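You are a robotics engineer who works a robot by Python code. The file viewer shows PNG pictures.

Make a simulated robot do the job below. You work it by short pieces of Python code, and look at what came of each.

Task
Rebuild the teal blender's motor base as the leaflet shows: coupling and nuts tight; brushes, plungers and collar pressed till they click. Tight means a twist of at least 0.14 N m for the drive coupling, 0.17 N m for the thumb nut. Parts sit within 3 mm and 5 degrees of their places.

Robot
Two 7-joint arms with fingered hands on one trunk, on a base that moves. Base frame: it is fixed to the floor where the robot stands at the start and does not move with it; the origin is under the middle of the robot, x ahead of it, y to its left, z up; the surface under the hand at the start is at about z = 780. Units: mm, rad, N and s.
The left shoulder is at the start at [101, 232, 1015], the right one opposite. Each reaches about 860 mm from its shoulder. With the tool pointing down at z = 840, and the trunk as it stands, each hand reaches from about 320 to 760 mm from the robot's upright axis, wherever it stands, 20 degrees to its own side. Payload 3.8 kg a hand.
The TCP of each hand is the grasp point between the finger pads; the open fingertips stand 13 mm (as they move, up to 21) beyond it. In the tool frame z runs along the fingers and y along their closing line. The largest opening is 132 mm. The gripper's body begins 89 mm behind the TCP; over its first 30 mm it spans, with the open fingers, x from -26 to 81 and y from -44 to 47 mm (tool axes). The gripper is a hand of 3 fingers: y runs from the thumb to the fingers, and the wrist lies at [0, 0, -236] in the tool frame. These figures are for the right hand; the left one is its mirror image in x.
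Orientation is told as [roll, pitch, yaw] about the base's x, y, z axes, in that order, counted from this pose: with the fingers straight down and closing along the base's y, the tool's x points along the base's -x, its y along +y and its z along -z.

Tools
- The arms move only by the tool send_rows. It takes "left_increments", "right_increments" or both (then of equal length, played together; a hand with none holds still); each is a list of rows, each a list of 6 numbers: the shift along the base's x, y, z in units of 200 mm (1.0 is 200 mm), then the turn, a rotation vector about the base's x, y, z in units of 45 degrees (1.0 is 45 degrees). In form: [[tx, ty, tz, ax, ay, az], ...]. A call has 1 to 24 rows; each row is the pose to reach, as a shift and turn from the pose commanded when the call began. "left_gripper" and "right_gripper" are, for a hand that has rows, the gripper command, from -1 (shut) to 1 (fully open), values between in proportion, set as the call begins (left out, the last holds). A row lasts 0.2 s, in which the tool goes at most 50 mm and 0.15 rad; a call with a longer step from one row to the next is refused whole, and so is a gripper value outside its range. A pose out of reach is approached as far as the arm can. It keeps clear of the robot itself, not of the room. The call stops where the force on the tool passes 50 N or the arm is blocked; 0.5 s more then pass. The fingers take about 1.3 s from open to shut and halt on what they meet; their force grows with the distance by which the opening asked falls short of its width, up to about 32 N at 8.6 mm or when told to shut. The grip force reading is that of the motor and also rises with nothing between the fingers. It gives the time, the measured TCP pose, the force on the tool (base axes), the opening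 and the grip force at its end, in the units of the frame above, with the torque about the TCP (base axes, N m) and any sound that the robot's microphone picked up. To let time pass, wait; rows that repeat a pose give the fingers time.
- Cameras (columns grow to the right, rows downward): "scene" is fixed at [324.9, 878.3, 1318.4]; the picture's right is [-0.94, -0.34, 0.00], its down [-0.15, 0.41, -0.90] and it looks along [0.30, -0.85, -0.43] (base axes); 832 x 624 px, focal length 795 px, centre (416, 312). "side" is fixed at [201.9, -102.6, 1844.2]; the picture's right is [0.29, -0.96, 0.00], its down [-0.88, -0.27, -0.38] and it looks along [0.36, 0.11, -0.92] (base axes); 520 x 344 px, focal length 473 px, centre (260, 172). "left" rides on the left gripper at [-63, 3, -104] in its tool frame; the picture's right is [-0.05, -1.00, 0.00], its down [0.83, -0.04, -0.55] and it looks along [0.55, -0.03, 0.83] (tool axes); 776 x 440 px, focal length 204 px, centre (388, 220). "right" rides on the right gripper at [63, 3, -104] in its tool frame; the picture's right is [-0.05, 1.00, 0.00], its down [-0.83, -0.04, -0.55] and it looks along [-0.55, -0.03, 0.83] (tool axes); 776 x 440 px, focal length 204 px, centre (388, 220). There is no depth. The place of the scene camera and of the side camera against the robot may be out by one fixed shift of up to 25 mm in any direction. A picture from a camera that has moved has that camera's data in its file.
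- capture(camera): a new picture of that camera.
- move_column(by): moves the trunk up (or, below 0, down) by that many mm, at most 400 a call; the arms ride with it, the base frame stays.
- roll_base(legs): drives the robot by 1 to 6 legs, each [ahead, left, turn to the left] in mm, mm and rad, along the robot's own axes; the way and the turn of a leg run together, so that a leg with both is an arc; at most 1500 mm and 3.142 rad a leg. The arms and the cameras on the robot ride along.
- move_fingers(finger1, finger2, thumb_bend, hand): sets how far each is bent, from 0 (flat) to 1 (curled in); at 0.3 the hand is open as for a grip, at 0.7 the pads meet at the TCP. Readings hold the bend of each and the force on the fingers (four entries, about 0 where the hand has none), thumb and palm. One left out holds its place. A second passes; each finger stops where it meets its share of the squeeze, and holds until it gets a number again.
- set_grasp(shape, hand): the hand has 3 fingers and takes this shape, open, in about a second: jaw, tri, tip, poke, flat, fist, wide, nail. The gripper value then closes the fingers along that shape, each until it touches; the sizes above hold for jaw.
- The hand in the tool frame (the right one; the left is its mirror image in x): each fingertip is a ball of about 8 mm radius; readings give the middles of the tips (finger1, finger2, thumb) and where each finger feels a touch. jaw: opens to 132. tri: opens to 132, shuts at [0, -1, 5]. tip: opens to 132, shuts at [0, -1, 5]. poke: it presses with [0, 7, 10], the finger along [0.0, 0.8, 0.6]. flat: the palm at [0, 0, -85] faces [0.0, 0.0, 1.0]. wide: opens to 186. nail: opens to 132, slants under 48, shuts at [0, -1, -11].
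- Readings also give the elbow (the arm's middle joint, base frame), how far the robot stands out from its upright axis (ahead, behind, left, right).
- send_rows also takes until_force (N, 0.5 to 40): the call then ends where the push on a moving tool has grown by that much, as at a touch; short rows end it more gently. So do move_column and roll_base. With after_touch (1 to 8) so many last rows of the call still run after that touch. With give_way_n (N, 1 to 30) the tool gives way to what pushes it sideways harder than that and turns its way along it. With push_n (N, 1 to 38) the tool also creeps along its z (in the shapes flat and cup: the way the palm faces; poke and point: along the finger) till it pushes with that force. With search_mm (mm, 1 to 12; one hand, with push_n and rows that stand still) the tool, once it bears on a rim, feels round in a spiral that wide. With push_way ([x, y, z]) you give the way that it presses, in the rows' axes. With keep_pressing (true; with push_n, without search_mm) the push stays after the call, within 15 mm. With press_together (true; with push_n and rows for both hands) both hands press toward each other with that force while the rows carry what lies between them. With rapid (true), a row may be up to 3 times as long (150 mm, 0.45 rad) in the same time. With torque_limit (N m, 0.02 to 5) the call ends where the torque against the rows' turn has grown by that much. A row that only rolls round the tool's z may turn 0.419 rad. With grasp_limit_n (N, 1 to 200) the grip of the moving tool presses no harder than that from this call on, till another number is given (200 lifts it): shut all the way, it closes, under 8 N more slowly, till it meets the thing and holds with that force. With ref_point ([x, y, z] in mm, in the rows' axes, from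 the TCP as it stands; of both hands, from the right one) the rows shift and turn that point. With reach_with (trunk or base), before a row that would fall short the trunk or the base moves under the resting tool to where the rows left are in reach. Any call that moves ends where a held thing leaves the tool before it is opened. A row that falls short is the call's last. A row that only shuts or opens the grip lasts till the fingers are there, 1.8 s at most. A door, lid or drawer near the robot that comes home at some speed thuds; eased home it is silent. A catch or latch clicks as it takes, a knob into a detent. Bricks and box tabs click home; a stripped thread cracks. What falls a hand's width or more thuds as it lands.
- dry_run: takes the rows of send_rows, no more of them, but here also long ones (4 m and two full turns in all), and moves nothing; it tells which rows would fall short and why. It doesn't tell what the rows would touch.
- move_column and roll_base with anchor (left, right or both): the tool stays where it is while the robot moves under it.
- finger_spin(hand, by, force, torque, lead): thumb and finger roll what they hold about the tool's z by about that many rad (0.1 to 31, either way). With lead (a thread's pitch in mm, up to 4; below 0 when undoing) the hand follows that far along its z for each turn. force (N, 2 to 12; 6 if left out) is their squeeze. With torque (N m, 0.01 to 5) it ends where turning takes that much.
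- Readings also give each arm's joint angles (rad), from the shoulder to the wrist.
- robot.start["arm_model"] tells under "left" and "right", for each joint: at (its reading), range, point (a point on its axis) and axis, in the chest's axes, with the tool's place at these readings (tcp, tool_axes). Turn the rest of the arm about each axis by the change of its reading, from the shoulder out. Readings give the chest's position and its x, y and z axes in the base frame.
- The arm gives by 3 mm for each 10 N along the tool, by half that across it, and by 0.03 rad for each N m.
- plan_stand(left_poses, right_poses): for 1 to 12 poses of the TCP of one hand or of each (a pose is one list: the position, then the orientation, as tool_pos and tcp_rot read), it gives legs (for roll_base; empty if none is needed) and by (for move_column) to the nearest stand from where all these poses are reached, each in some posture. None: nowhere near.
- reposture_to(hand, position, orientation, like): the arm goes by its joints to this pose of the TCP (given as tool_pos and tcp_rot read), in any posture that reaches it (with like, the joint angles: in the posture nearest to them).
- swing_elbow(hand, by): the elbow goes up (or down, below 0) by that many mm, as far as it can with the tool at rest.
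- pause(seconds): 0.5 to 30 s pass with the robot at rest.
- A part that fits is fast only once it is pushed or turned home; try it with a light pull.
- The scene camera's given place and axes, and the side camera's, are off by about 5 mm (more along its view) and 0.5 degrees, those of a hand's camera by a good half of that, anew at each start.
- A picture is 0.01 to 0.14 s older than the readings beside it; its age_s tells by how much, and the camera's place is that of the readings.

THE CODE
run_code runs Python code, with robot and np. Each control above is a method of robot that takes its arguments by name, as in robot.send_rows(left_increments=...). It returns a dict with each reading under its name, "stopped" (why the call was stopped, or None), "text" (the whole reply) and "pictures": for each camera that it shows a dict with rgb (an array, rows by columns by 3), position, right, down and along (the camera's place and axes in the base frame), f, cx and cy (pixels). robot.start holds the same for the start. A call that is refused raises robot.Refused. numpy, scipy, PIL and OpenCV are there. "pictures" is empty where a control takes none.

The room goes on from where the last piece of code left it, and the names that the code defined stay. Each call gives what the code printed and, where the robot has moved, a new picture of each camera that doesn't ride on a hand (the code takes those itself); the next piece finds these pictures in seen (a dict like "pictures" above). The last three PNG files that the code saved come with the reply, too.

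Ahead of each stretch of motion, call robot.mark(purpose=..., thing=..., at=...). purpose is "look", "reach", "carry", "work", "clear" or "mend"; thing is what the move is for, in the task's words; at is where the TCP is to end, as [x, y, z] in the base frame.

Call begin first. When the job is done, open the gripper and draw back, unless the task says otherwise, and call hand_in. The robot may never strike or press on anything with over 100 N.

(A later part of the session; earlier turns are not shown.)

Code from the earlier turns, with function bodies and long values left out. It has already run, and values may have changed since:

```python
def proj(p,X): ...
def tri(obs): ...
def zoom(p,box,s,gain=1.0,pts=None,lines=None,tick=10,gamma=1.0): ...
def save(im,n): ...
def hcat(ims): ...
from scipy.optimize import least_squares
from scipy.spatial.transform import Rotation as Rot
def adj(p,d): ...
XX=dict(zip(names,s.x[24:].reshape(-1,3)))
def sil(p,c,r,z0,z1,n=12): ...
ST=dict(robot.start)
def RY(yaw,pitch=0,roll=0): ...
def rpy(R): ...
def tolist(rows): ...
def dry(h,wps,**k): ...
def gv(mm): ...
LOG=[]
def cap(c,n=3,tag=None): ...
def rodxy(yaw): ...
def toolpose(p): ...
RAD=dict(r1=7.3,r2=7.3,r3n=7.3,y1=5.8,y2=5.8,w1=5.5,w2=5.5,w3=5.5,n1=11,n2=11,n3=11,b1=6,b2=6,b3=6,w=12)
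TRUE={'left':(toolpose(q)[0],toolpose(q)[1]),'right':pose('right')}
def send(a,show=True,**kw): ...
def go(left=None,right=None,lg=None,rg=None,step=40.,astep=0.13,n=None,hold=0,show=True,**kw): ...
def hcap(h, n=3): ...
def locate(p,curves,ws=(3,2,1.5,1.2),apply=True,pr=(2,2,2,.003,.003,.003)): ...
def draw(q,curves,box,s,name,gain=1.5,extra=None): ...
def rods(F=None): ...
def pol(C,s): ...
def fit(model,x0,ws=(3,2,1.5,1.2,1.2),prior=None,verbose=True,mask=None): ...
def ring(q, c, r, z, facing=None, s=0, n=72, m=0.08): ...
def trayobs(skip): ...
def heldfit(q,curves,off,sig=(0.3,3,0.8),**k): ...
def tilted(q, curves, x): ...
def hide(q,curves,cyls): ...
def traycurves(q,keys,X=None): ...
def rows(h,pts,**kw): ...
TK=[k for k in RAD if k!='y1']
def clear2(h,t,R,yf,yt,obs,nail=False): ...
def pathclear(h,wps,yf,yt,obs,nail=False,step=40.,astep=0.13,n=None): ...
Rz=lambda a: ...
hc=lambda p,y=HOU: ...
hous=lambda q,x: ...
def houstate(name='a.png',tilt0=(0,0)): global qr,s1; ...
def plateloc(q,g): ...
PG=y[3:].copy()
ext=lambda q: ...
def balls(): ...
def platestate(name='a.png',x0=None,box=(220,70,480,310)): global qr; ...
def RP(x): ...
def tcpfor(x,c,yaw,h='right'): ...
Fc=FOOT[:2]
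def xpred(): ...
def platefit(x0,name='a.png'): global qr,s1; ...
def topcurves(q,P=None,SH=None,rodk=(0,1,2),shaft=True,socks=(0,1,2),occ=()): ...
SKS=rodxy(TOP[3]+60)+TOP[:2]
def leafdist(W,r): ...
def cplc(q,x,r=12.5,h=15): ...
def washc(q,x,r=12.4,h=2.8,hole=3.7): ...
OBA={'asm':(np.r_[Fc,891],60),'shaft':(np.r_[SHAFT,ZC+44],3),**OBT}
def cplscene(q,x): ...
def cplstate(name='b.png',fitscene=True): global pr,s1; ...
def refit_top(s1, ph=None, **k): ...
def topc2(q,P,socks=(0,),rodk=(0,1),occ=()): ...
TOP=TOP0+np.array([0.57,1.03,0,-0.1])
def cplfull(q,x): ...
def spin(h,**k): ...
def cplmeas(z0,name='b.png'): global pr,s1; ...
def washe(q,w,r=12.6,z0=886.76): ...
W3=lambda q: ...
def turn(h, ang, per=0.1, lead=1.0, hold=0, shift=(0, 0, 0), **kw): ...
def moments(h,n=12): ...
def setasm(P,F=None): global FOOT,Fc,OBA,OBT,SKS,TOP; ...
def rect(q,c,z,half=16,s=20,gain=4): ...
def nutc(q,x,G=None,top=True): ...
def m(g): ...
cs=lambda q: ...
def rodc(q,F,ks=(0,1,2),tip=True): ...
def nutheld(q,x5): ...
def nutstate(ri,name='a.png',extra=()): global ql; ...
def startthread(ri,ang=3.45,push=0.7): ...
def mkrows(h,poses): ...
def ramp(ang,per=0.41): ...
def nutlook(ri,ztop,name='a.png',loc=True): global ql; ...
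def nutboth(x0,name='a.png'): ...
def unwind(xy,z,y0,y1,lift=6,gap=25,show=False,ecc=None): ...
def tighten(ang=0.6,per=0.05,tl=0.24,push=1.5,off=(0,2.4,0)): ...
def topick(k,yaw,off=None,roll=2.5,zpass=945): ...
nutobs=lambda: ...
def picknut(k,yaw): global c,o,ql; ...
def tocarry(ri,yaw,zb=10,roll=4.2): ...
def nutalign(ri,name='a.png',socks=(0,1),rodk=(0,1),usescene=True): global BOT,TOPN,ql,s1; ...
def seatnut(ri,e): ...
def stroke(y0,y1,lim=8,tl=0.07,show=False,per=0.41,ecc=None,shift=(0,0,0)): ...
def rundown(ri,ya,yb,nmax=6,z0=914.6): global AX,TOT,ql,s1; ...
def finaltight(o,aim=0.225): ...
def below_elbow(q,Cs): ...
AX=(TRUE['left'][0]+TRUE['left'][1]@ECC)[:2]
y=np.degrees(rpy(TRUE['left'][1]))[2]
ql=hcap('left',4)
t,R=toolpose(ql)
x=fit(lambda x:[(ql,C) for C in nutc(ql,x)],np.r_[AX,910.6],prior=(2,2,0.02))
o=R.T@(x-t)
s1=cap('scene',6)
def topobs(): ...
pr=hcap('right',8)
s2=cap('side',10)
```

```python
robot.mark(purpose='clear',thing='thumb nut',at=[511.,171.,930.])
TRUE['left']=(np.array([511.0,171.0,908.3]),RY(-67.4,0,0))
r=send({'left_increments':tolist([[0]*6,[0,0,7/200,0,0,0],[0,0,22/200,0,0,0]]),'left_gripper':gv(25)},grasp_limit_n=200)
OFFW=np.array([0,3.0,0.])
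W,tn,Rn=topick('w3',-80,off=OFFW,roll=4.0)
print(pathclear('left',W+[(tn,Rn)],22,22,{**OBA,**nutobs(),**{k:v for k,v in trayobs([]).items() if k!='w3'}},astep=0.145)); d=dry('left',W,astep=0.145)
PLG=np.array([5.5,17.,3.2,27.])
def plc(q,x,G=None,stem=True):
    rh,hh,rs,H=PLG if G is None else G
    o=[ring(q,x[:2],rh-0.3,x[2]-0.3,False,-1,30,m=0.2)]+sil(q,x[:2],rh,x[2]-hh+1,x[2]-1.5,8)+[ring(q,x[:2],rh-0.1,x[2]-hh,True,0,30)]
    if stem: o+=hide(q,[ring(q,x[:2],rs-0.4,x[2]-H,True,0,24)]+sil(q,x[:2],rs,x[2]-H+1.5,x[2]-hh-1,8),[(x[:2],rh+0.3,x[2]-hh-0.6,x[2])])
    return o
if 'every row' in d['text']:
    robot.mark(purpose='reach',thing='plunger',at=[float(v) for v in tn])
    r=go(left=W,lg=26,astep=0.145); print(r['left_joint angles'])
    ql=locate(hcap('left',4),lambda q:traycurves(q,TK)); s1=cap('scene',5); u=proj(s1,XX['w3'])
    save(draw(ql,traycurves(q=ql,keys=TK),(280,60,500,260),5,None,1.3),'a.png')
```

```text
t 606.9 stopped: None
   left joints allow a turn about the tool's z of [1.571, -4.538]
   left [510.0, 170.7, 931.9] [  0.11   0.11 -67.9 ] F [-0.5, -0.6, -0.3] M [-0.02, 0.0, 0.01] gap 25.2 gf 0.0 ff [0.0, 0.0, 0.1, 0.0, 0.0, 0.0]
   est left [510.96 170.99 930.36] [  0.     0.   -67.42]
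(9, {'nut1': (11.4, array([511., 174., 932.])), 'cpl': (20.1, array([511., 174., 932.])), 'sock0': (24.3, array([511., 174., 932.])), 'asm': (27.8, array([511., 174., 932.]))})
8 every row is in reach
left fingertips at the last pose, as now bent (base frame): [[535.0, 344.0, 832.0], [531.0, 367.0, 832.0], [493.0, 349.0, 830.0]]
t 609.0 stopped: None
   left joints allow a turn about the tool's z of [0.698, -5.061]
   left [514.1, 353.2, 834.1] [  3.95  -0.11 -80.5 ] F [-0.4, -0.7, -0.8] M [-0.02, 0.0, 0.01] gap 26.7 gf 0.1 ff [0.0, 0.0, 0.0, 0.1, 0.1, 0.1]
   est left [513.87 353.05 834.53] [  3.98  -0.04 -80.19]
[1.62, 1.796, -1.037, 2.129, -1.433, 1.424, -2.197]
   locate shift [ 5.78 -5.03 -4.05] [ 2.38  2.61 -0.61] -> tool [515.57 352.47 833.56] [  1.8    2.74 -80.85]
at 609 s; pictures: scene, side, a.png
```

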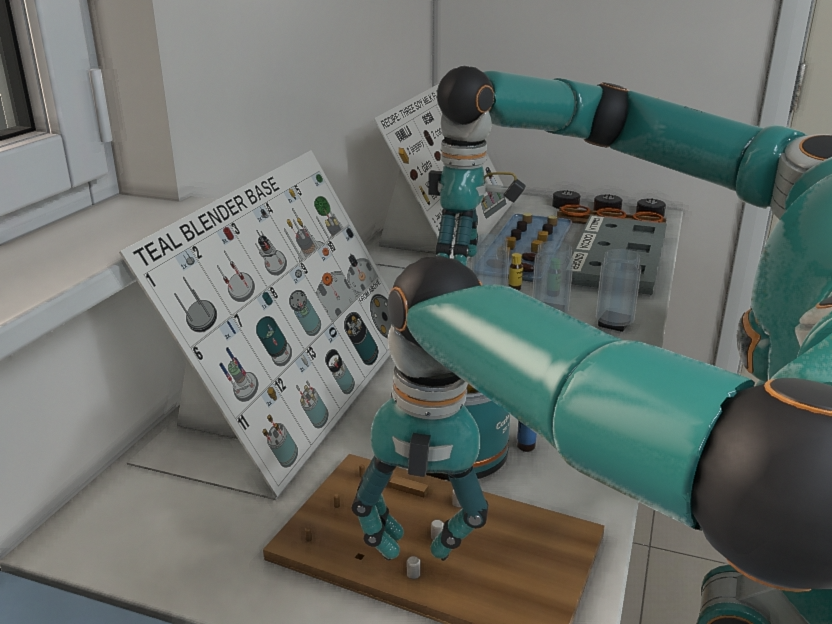

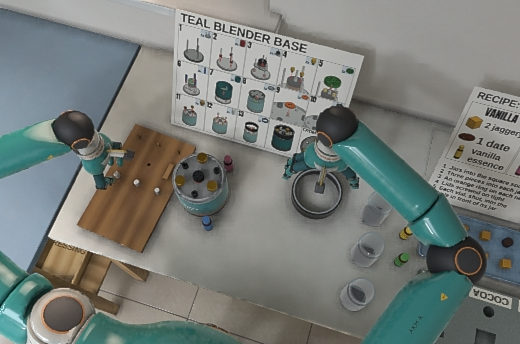

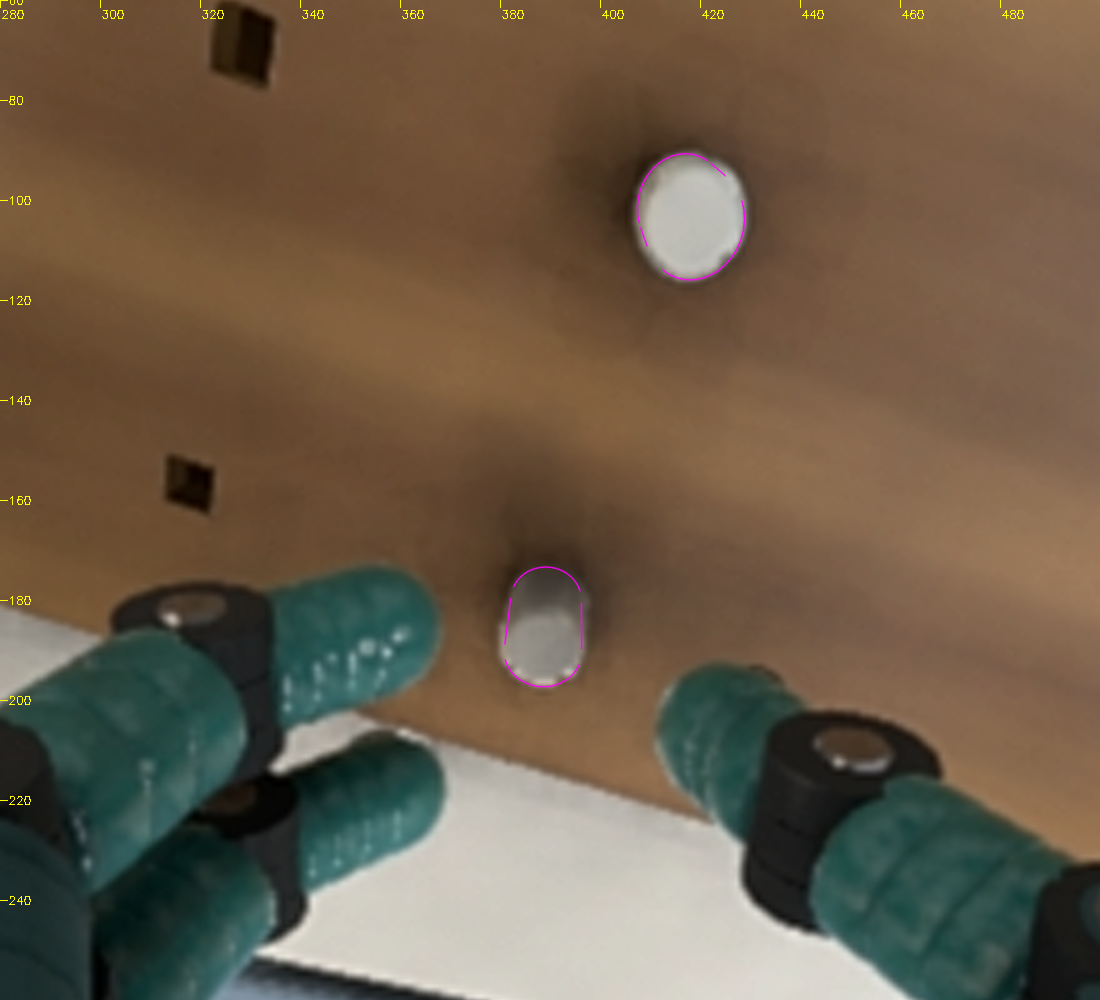

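```python
TRUE['left']=(np.array([513.87,353.05,834.3]),RY(-80.3,-0.08,3.97))
ql=hcap('left',4); t,R=TRUE['left']
x=fit(lambda x:[(ql,C) for C in plc(ql,np.r_[x[:2],810],[x[2],17,3,27],False)],np.r_[XX['w3'][:2],5.6],prior=(2,2,0.5)); print(x,XX['w3'])
xs=fit(lambda x:[(s1,C) for C in plc(s1,x[:3],[x[3],x[2]-793,3,27],False)],np.r_[XX['w3'],5.6],prior=(1,1,1,0.5)); print(xs)
TRUE['left']=(t+np.r_[XX['w3'][:2]-x[:2],0],R)
r=go(left=[(tn,Rn)],step=9,hold=1)
ql=hcap('left',4); t,R=TRUE['left']; s1=cap('scene',5); u=proj(s1,XX['w3'])
c,o=heldfit(ql,lambda q,x:plc(q,x,stem=False),OFFW,sig=(2,2,0.3)); print(r['left_fingertips'])
save(hcat([draw(ql,plc(ql,c,stem=False),(345,165,435,240),10,None,1.4),zoom(s1,(u[0]-45,u[1]-30,u[0]+45,u[1]+40),10,1.6)]),'a.png')
```

```text
fit [516.3  353.06   6.1 ] n 43 medres 0.09
[516.3  353.06   6.1 ] [516.68 353.47 810.01]
fit [516.95 352.85 808.93   6.05] n 43 medres 0.11
[516.95 352.85 808.93   6.05]
t 610.3 stopped: None
   left joints allow a turn about the tool's z of [0.698, -5.061]
   left [512.7, 351.1, 811.4] [  3.95   0.   -80.16] F [0.4, -0.3, -0.5] M [0.01, -0.01, 0.02] gap 26.7 gf 0.0 ff [0.0, 0.0, 0.0, 0.0, 0.1, 0.0]
   est left [513.69 352.87 809.86] [  4.     0.   -80.01]
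fit [ 1.11  3.6  -0.15] n 36 medres 0.29
   in tool [ 1.11  3.6  -0.15]
[[-12.1, 21.0, 5.3], [12.2, 20.4, 4.4], [-0.5, -22.1, 3.6]]
at 610 s; pictures: scene, side, a.png
```

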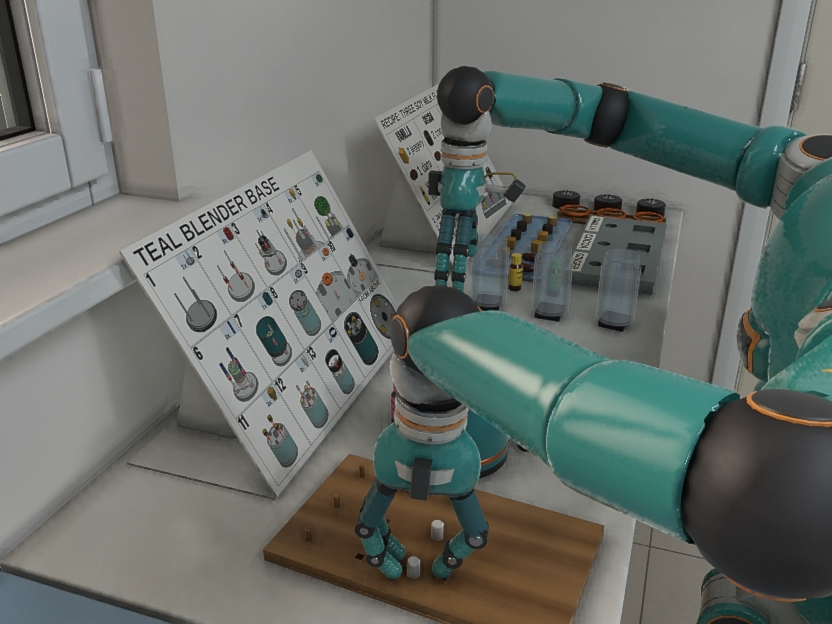

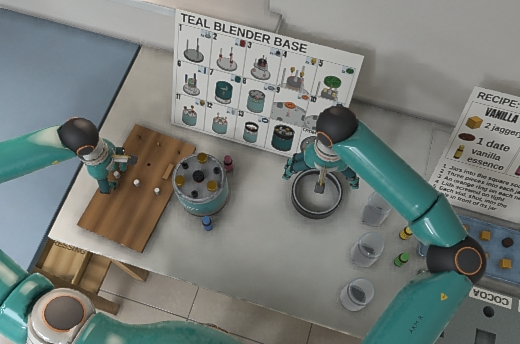

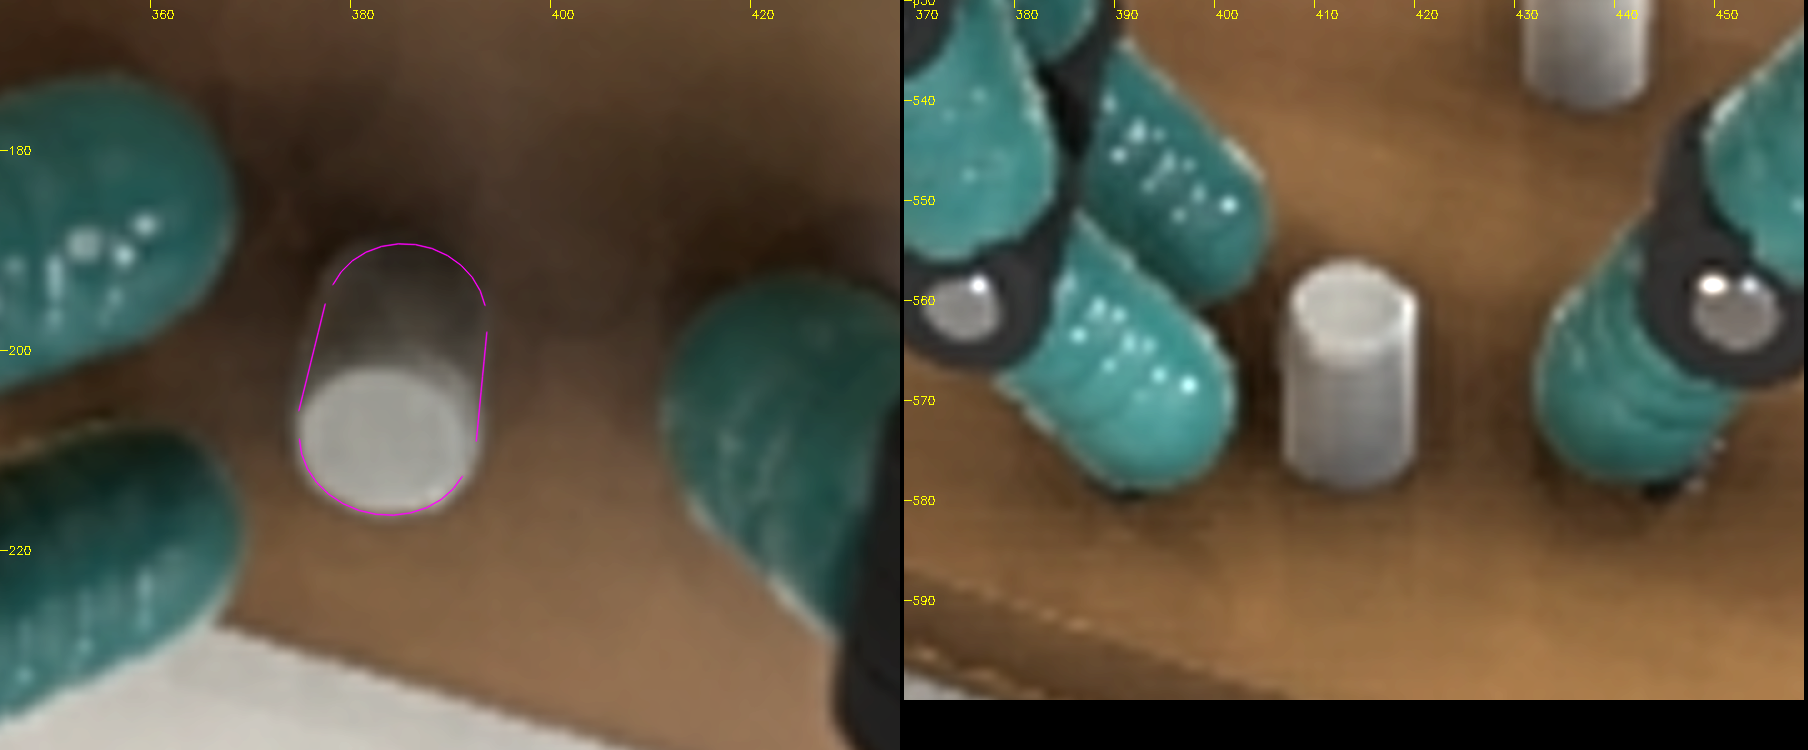

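```python
PLG=np.array([5.95,16.,3.2,26.])
for k in('w1','w2','w3'): XX[k][2]=809.0
sh=R@np.array([1.2,0.3,0]); sh[2]=-1.0
r=send({'left_increments':tolist([list(sh/200)+[0,0,0]]*5),'left_gripper':gv(1.0)},grasp_limit_n=5); print(r['left_fingertips'])
ql=hcap('left',4); t,R=TRUE['left']; s1=cap('scene',5)
c,o=heldfit(ql,lambda q,x:plc(q,x,stem=False),OFFW,sig=(2,2,0.3))
save(hcat([draw(ql,plc(ql,c,stem=False),(345,165,435,240),10,None,1.4),zoom(s1,(u[0]-45,u[1]-30,u[0]+45,u[1]+40),10,1.6)]),'a.png')
```

```text
t 611.8 stopped: None
   left_mean force [-0.19, -0.02, 0.42]
   left_touch [[-6.7, 7.2, 5.0], [5.5, 4.8, 5.4], [-0.7, -1.9, 4.2]]
   right_mean force [0.06, -0.05, 0.07]
   left joints allow a turn about the tool's z of [0.698, -5.061]
   left [512.5, 353.4, 810.4] [  4.01  -0.06 -80.1 ] F [-0.5, 0.3, -0.6] M [-0.03, -0.02, 0.0] gap 2.2 gf 4.8 ff [2.3, 1.0, 0.1, 0.0, 3.1, 0.0]
   est left [513.77 354.11 808.87] [  4.    -0.   -80.01]
[[-12.5, 11.0, 4.5], [12.1, 7.0, 4.2], [0.4, -8.2, 3.2]]
fit [-0.32  4.15 -0.05] n 12 medres 0.16
   in tool [-0.32  4.15 -0.05]
at 612 s; pictures: scene, side, a.png
```

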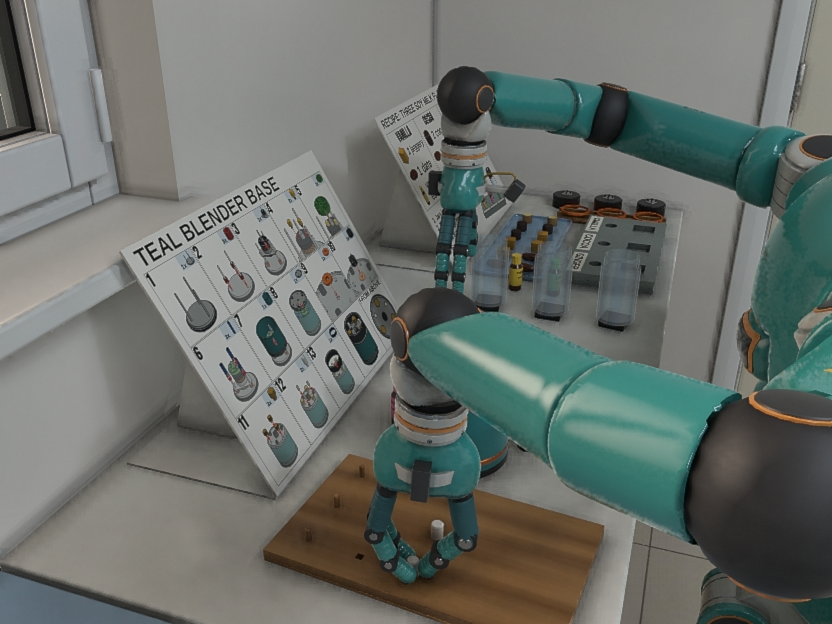

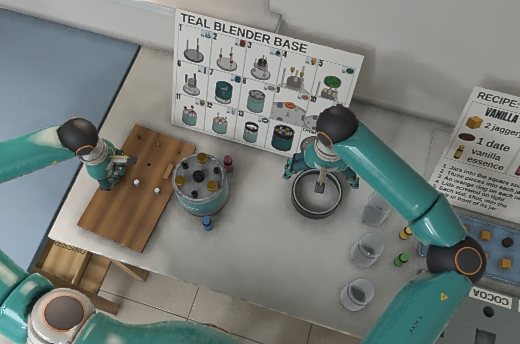

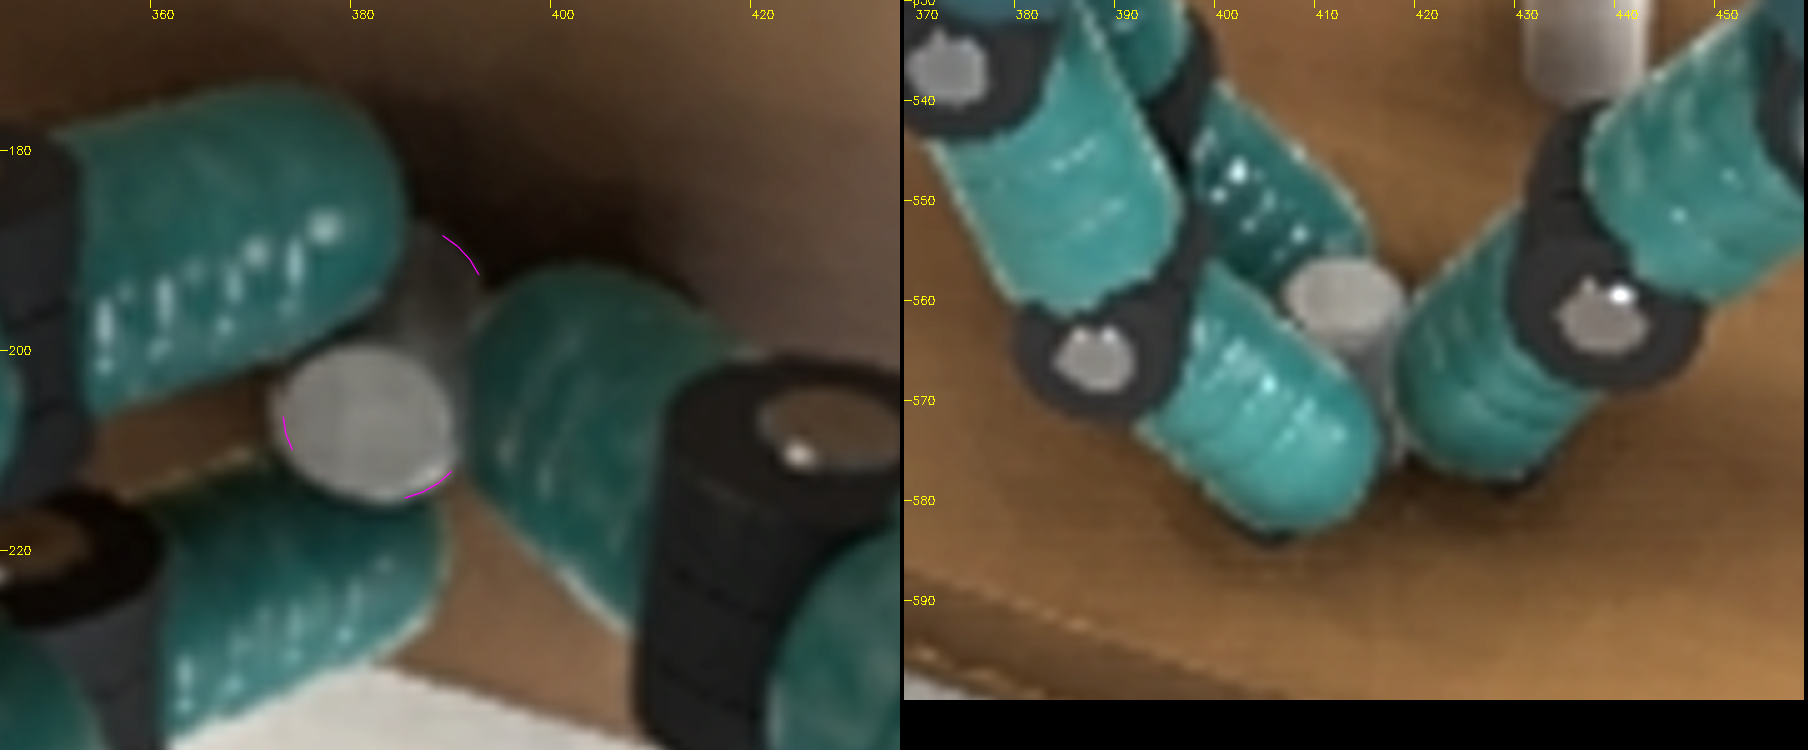

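```python
robot.mark(purpose='carry',thing='plunger',at=[float(SKS[1][0]),float(SKS[1][1]),925.])
r=rows('left',[[0,0,1.5],[0,0,4],[0,0,8],[0,0,14],[0,0,22],[0,0,28]]); print(r['left_fingertips'])
ql=hcap('left',5); t,R=TRUE['left']; s1=cap('scene',6); c=t+R@np.array([0,4.3,-0.3]); u=proj(s1,c)
save(hcat([zoom(ql,(355,165,425,230),12,1.6),zoom(s1,(u[0]-30,u[1]-15,u[0]+30,u[1]+55),14,1.6)]),'a.png')
```

```text
t 613.3 stopped: None
   left_touch [[-7.1, 8.6, 4.6], [4.6, 6.0, 5.3], [0.0, -1.0, 5.3]]
   left joints allow a turn about the tool's z of [0.698, -5.061]
   left [513.5, 352.2, 838.7] [  4.01  -0.17 -80.1 ] F [0.1, 0.2, -0.4] M [0.01, 0.01, 0.05] gap 0.6 gf 3.8 ff [2.8, 1.2, 0.1, 0.1, 2.9, 0.0]
   est left [513.76 354.02 836.95] [  4.    -0.01 -80.01]
[[-12.5, 11.0, 4.5], [12.3, 6.3, 5.0], [0.2, -8.0, 3.8]]
at 613 s; pictures: scene, side, a.png
```

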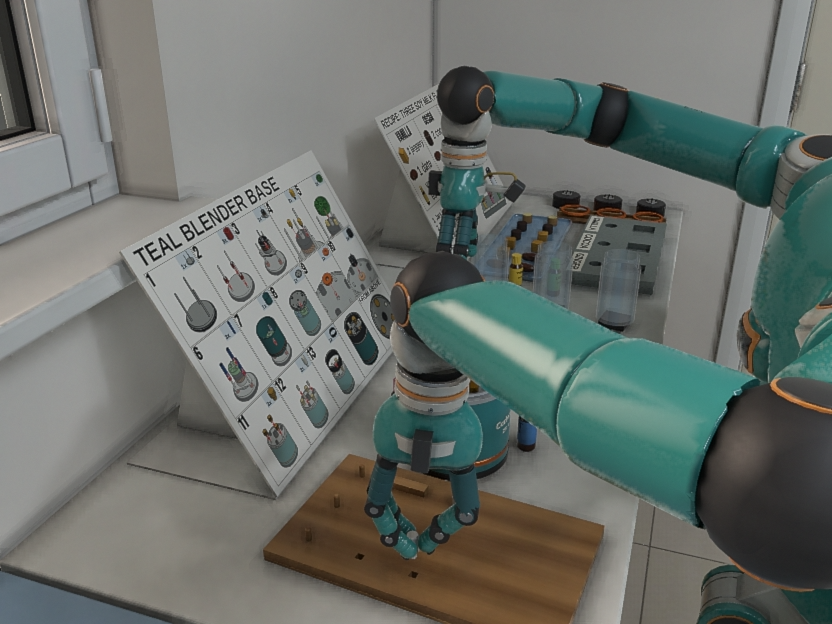

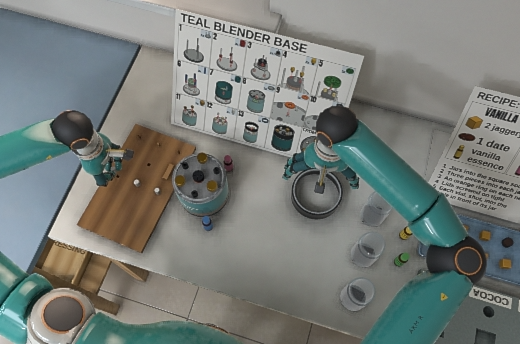

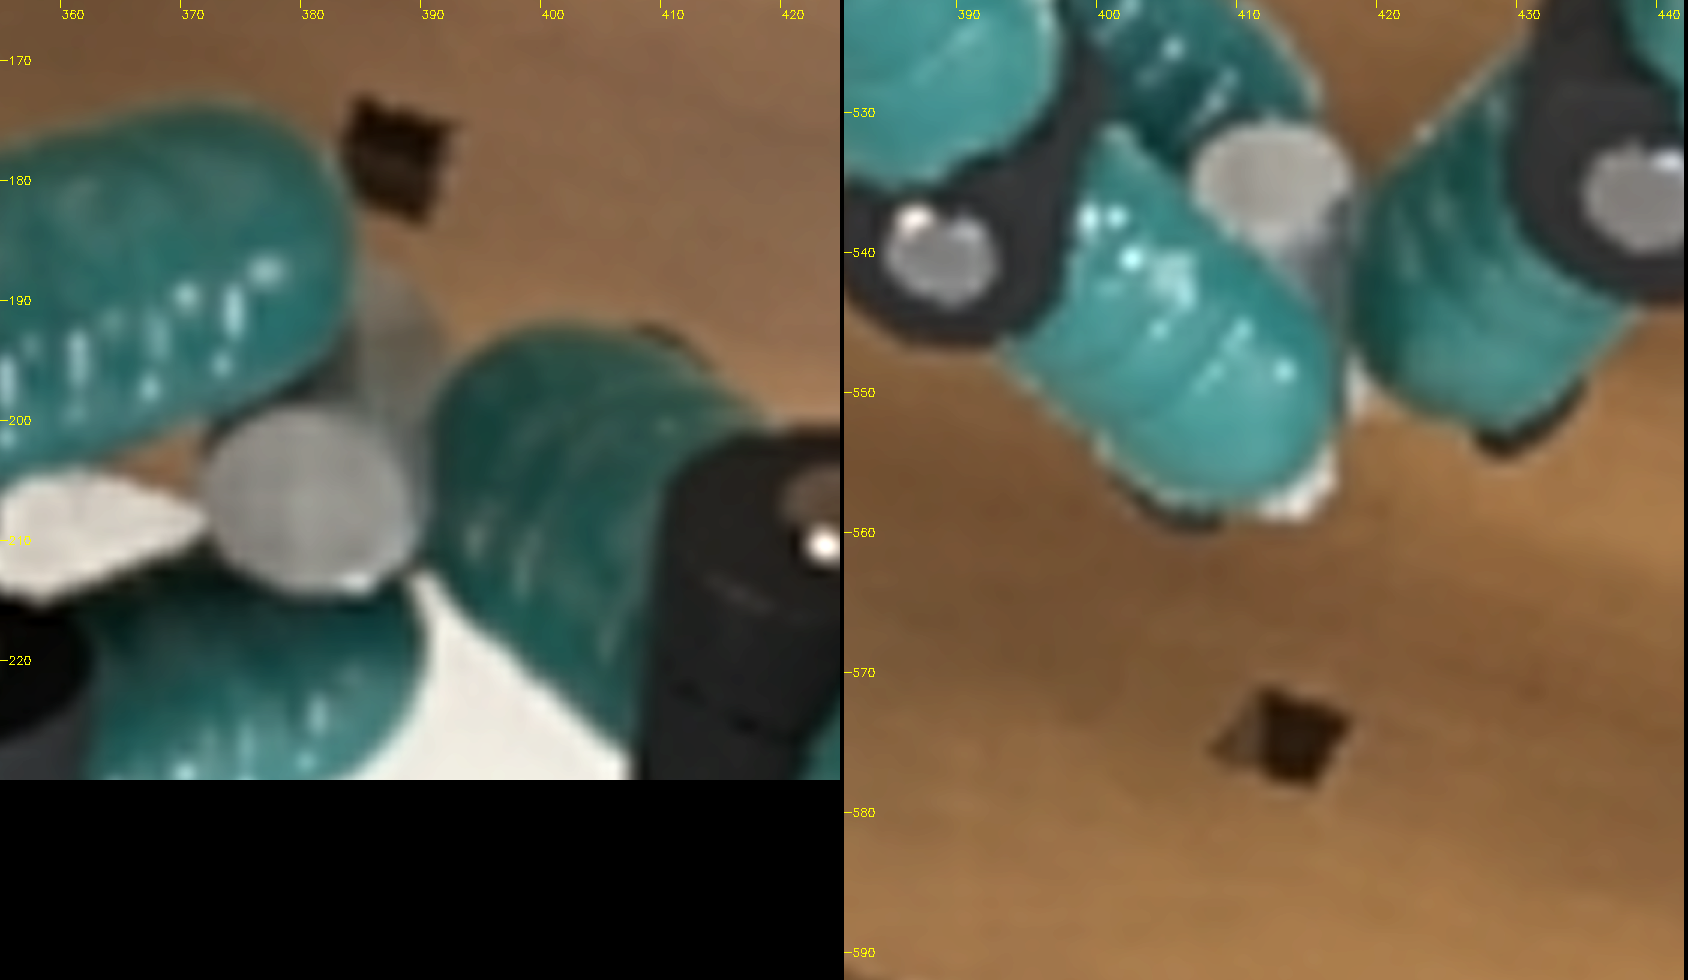

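```python
top=tri([(ql,(380.7,206.7)),(s1,(412.6,535.2))]) if False else None
def ray(p,uv):
    d=np.array(p['along'])+(uv[0]-p['cx'])/p['f']*np.array(p['right'])+(uv[1]-p['cy'])/p['f']*np.array(p['down']); return d/np.linalg.norm(d)
sol=least_squares(lambda x:np.r_[proj(ql,x)-[380.7,206.7],proj(s1,x)-[412.6,535.2]],c); top=sol.x; print(top,sol.fun,R.T@(top-t))
for L in (24,26,28):
  for tl in (0,2,4):
    b=top+Rot.from_rotvec([0,np.radians(tl),0]).apply([0,0,-L]); print(L,tl,proj(s1,b),proj(ql,b))
x5=np.r_[top,0,np.radians(2.5)]
cur=lambda q:tilted(q,lambda q,z:plc(q,z)+[ring(q,z[:2],5.2,z[2],None,0,30)],x5)
def drawraw(q,Cs,box,s,gain): return zoom(q,box,s,gain,lines=[proj(q,np.asarray(C)) for C in Cs])
save(hcat([drawraw(ql,cur(ql),(355,165,425,230),12,1.6),drawraw(s1,cur(s1),(u[0]-30,u[1]-15,u[0]+30,u[1]+55),14,1.6)]),'a.png')
```

```text
[518.64 353.31 838.75] [ 0.8  -0.03 -1.2  -0.17] [-1.54  4.8  -1.47]
24 0 [411.53 555.71] [384.78 189.43]
24 2 [412.4  555.91] [385.96 189.72]
24 4 [413.27 556.08] [387.14 190.02]
26 0 [411.54 557.4 ] [385.01 188.21]
26 2 [412.48 557.62] [386.28 188.52]
26 4 [413.42 557.81] [387.54 188.85]
28 0 [411.55 559.1 ] [385.24 187.02]
28 2 [412.56 559.33] [386.59 187.35]
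28 4 [413.57 559.54] [387.93 187.7 ]
at 613 s; pictures: a.png
```

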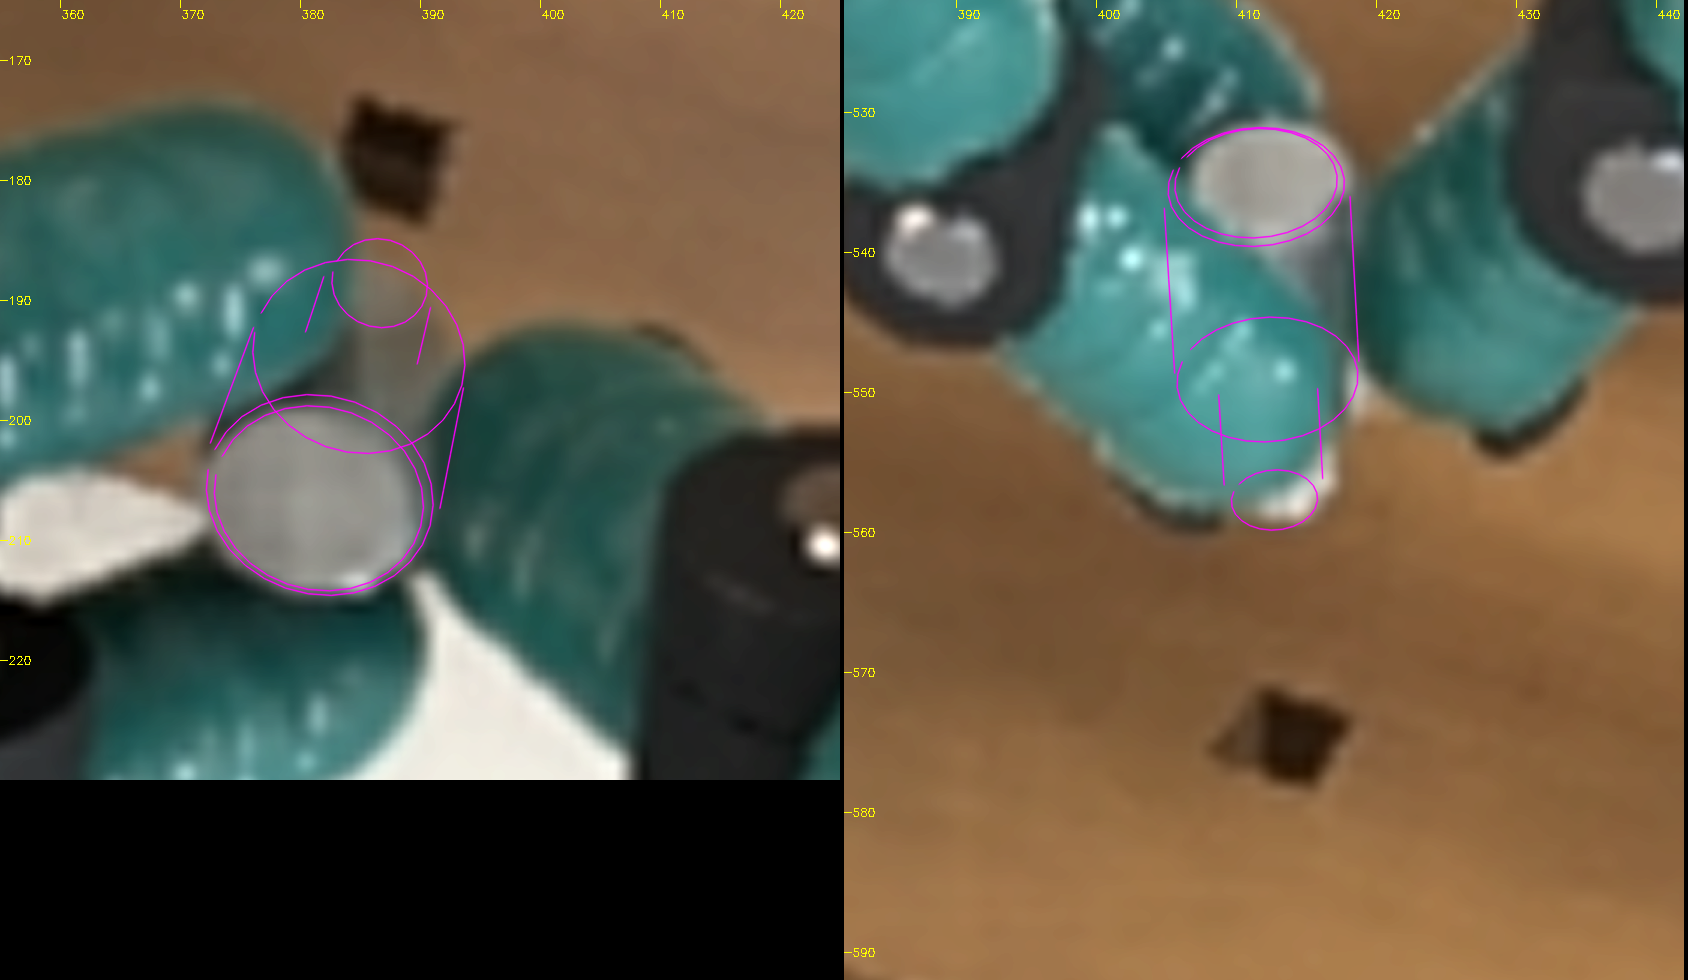

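```python
def ray(p,u,v):
    d=np.array(p['along'])+(u-p['cx'])/p['f']*np.array(p['right'])+(v-p['cy'])/p['f']*np.array(p['down']); return np.array(p['position'],float),d/np.linalg.norm(d)
PLG=np.array([5.95,16.,3.2,25.])
WTOP=np.array([-1.3,4.8,-1.2]); WTIP=np.array([-1.3,2.4,23.7])
def tosock(i,yaw,roll=5.5,gap=8):
    Rt=RY(yaw,0,roll); tt=np.r_[SKS[i],896.6+gap]-Rt@WTIP; t1=TRUE['left'][0]
    dirv=(tt-t1)[:2]; L=np.linalg.norm(dirv); dirv/=L; y1=np.degrees(rpy(TRUE['left'][1]))[2]; f=lambda s:RY(y1+(yaw-y1)*s,0,roll)
    return [(np.r_[t1[:2]+dirv*(L*0.12 if L>150 else 0),905],f(0.25)),(np.r_[t1[:2]+dirv*(L*0.4 if L>150 else L*0.1),948],f(0.55)),(np.r_[tt[:2]-dirv*8,948],f(0.95)),(tt,Rt)]
TK.remove('w3'); RAD.pop('w3')
W=tosock(1,-80); print(pathclear('left',W,10,9,{**OBA,**nutobs()},step=30)); d=dry('left',W,step=30)
def topocc(): return [(Fc,12.5,889,903)]+[(rods()[j],11.5,887,911.5) for j in range(3)]+[(SKS[j],6.3,896,913) for j in PDONE]
PDONE=[]
def topall(q,occ=()):
    oc=topocc()+list(occ); o=topcurves(q,shaft=False,rodk=(),occ=oc)
    return o
if 'every row' in d['text']:
    r=go(left=W,step=30); print(r['left_fingertips'],r['left_joint angles'])
    ql=hcap('left',5); s1=cap('scene',5); t,R=TRUE['left']; u=proj(s1,t)
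    save(draw(ql,topall(ql)+[C for j in range(3) for C in nutc(ql,np.r_[rods()[j],910.5])],(270,50,500,280),4.5,None,1.4),'a.png')
```

```text
(12, {'nut1': (11.8, array([494., 133., 928.])), 'nut2': (13.6, array([494., 133., 928.])), 'sock1': (18.1, array([494., 133., 928.])), 'cpl': (21.8, array([494., 133., 928.]))})
12 every row is in reach
left fingertips at the last pose, as now bent (base frame): [[507.0, 122.0, 925.0], [498.0, 145.0, 925.0], [486.0, 131.0, 924.0]]
t 616.2 stopped: None
   left_touch [[-7.5, 8.0, 5.0], [5.3, 5.7, 4.4], [-0.3, -0.6, 4.9]]
   left joints allow a turn about the tool's z of [1.571, -4.538]
   left [494.3, 132.5, 929.3] [  5.39   0.11 -79.93] F [-0.2, 0.4, -1.1] M [-0.03, 0.0, 0.03] gap 1.2 gf 3.6 ff [3.5, 1.0, 0.0, 0.0, 2.4, 0.1]
   est left [494.36 132.9  928.5 ] [  5.45   0.05 -79.97]
[[-12.5, 11.0, 4.5], [11.6, 7.7, 5.5], [0.2, -8.0, 3.8]] [2.112, 1.173, -1.035, 2.149, -1.316, 1.772, -1.473]
at 616 s; pictures: scene, side, a.png
```

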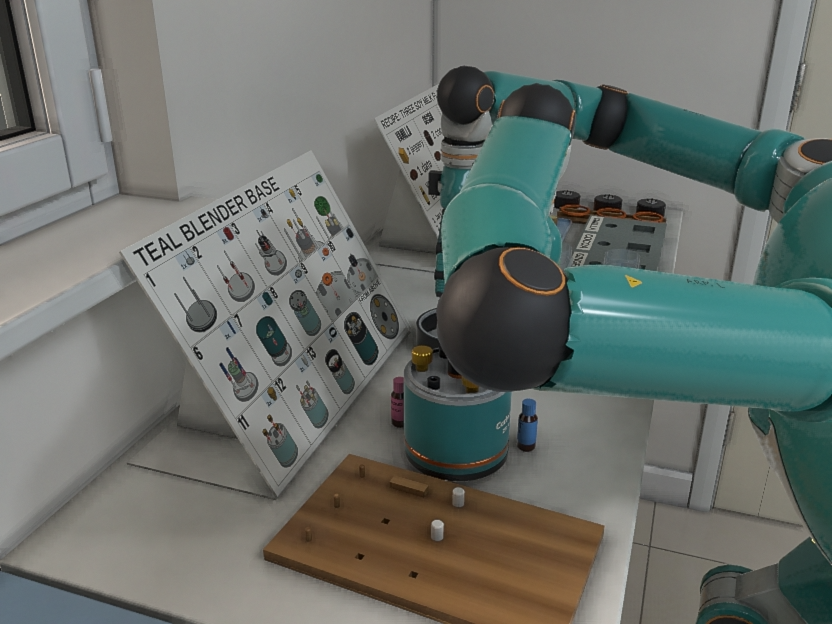

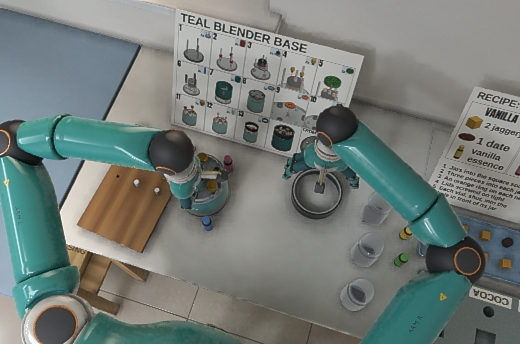

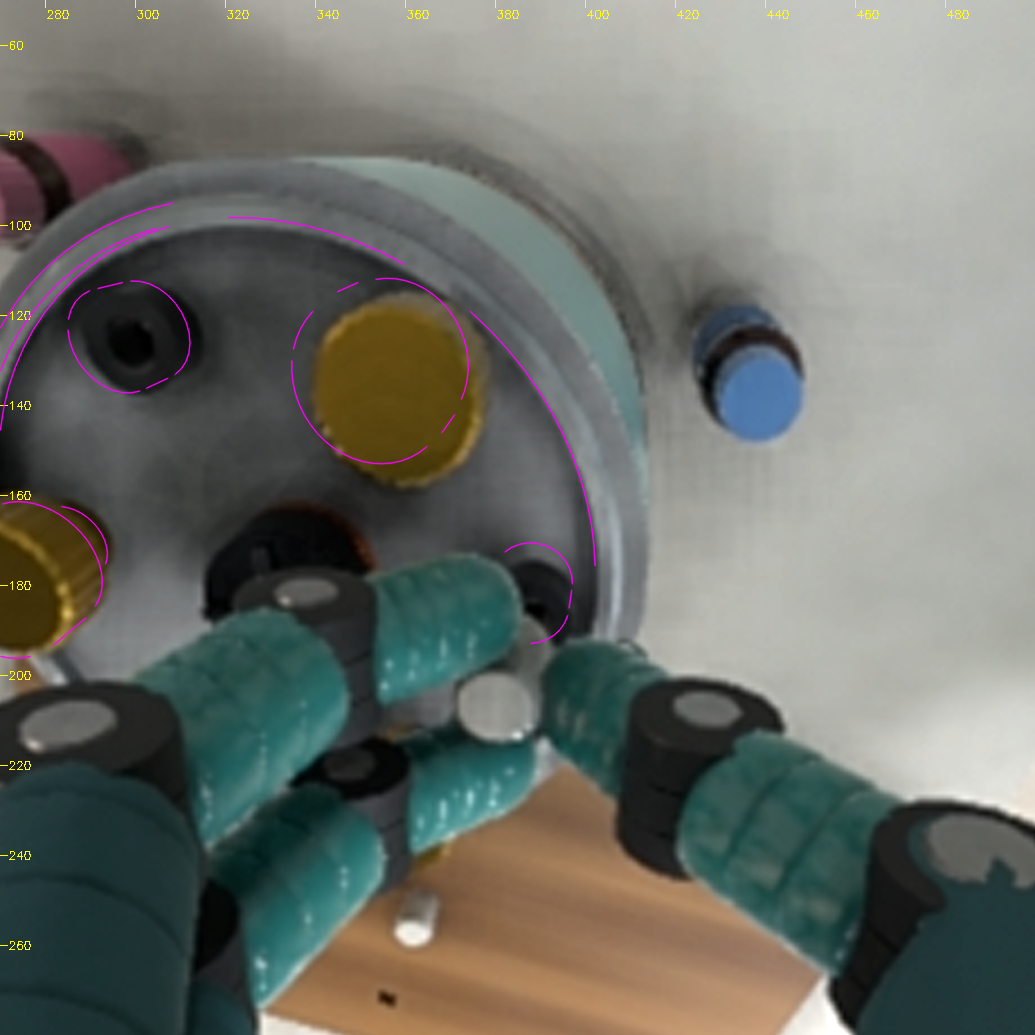

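```python
def asmcurves(q,P,socks=(0,1,2),nuts=(0,1,2),occ=(),rim=True):
    Ro,ro,ri,hr,Rs,rs,hs,rh,rc=PG; c=np.array(P[:2]); z=886.76; sk=rodxy(P[2]+60)+c; rd=rodxy(P[2])+c
    o=[ring(q,c,ro,z+hr,False,-1,90),ring(q,c,ri,z+hr,False,1,90),ring(q,c,ri,z,False,-1,90),ring(q,c,ri,z+hr,True,1,90)]
    for i in socks: o+=[ring(q,sk[i],rs,z+hs,False,1,30),ring(q,sk[i],rs,z,True,1,30)]+sil(q,sk[i],rs,z+1,z+hs-1,5)
    oc=[(kk,6.4,z+0.3,z+hs-0.3) for kk in sk]+[(c,12.5,889,903)]+[(sk[j],6.3,896.7,913) for j in PDONE]+list(occ)
    o=hide(q,o,oc+[(r_,11.5,896,911.5) for r_ in rd]+[(r_,7,887,897) for r_ in rd])
    for j in nuts: o+=hide(q,nutc(q,np.r_[rd[j],910.5],[10.95,14,6.6,23.8]),oc)
    return o
def maskdisc(q,Cs,discs):
    o=[]
    for C in Cs:
        uv=proj(q,np.asarray(C)); D=pol(np.asarray(C),getattr(C,'pol',0)); ok=getattr(C,'ok',np.ones(len(C),bool))
        for (a,b,rr) in discs: ok=ok&(np.hypot(uv[:,0]-a,uv[:,1]-b)>rr)
        D.ok=ok; o.append(D)
    return o
def elbowdisc(q):
    e=np.array(ST['left_elbow']); uv=proj(q,e); return [(uv[0],uv[1],q['f']*50/np.linalg.norm(e-q['position'])+6),(uv[0]+60,uv[1]+8,70)]
def jointfit(P0,name='a.png',ws=(5,4,3,2,1.5,1.2),pp=(2,2,4),usescene=True):
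    global ql,s1
    q0=hcap('left',5); s1=cap('scene',5); ds=elbowdisc(s1)
    def m(x):
        q=adj(q0,x[3:]); return [(q,C) for C in asmcurves(q,x[:3])]+([(s1,C) for C in maskdisc(s1,asmcurves(s1,x[:3]),ds)] if usescene else [])
    x=fit(m,np.r_[P0,np.zeros(6)],prior=list(pp)+[1,1,1,.002,.002,.002],ws=ws); ql=adj(q0,x[3:]); TRUE['left']=toolpose(ql)
    setasm([x[0],x[1],886.76,x[2]],[x[0],x[1],799.15,x[2]]); print('tool',TRUE['left'][0],np.degrees(rpy(TRUE['left'][1])),'socks',SKS.ravel()); u=proj(s1,TOP[:3])
    save(hcat([draw(ql,asmcurves(ql,x[:3]),(270,80,470,260),5,None,1.5),draw(s1,maskdisc(s1,asmcurves(s1,x[:3]),ds),(u[0]-60,u[1]-45,u[0]+60,u[1]+45),8,None,1.5)]),name)
    return x
x=jointfit([539.3,140.3,7.0])
```

```text
fit [538.88 140.87   6.78  -0.4   -1.26  -0.16   0.01   0.    -0.01] n 384 medres 0.24
tool [494.47 133.04 929.16] [  5.54   0.78 -80.5 ] socks [555.01 178.46 498.27 136.04 563.37 108.11]
at 616 s; pictures: a.png
```

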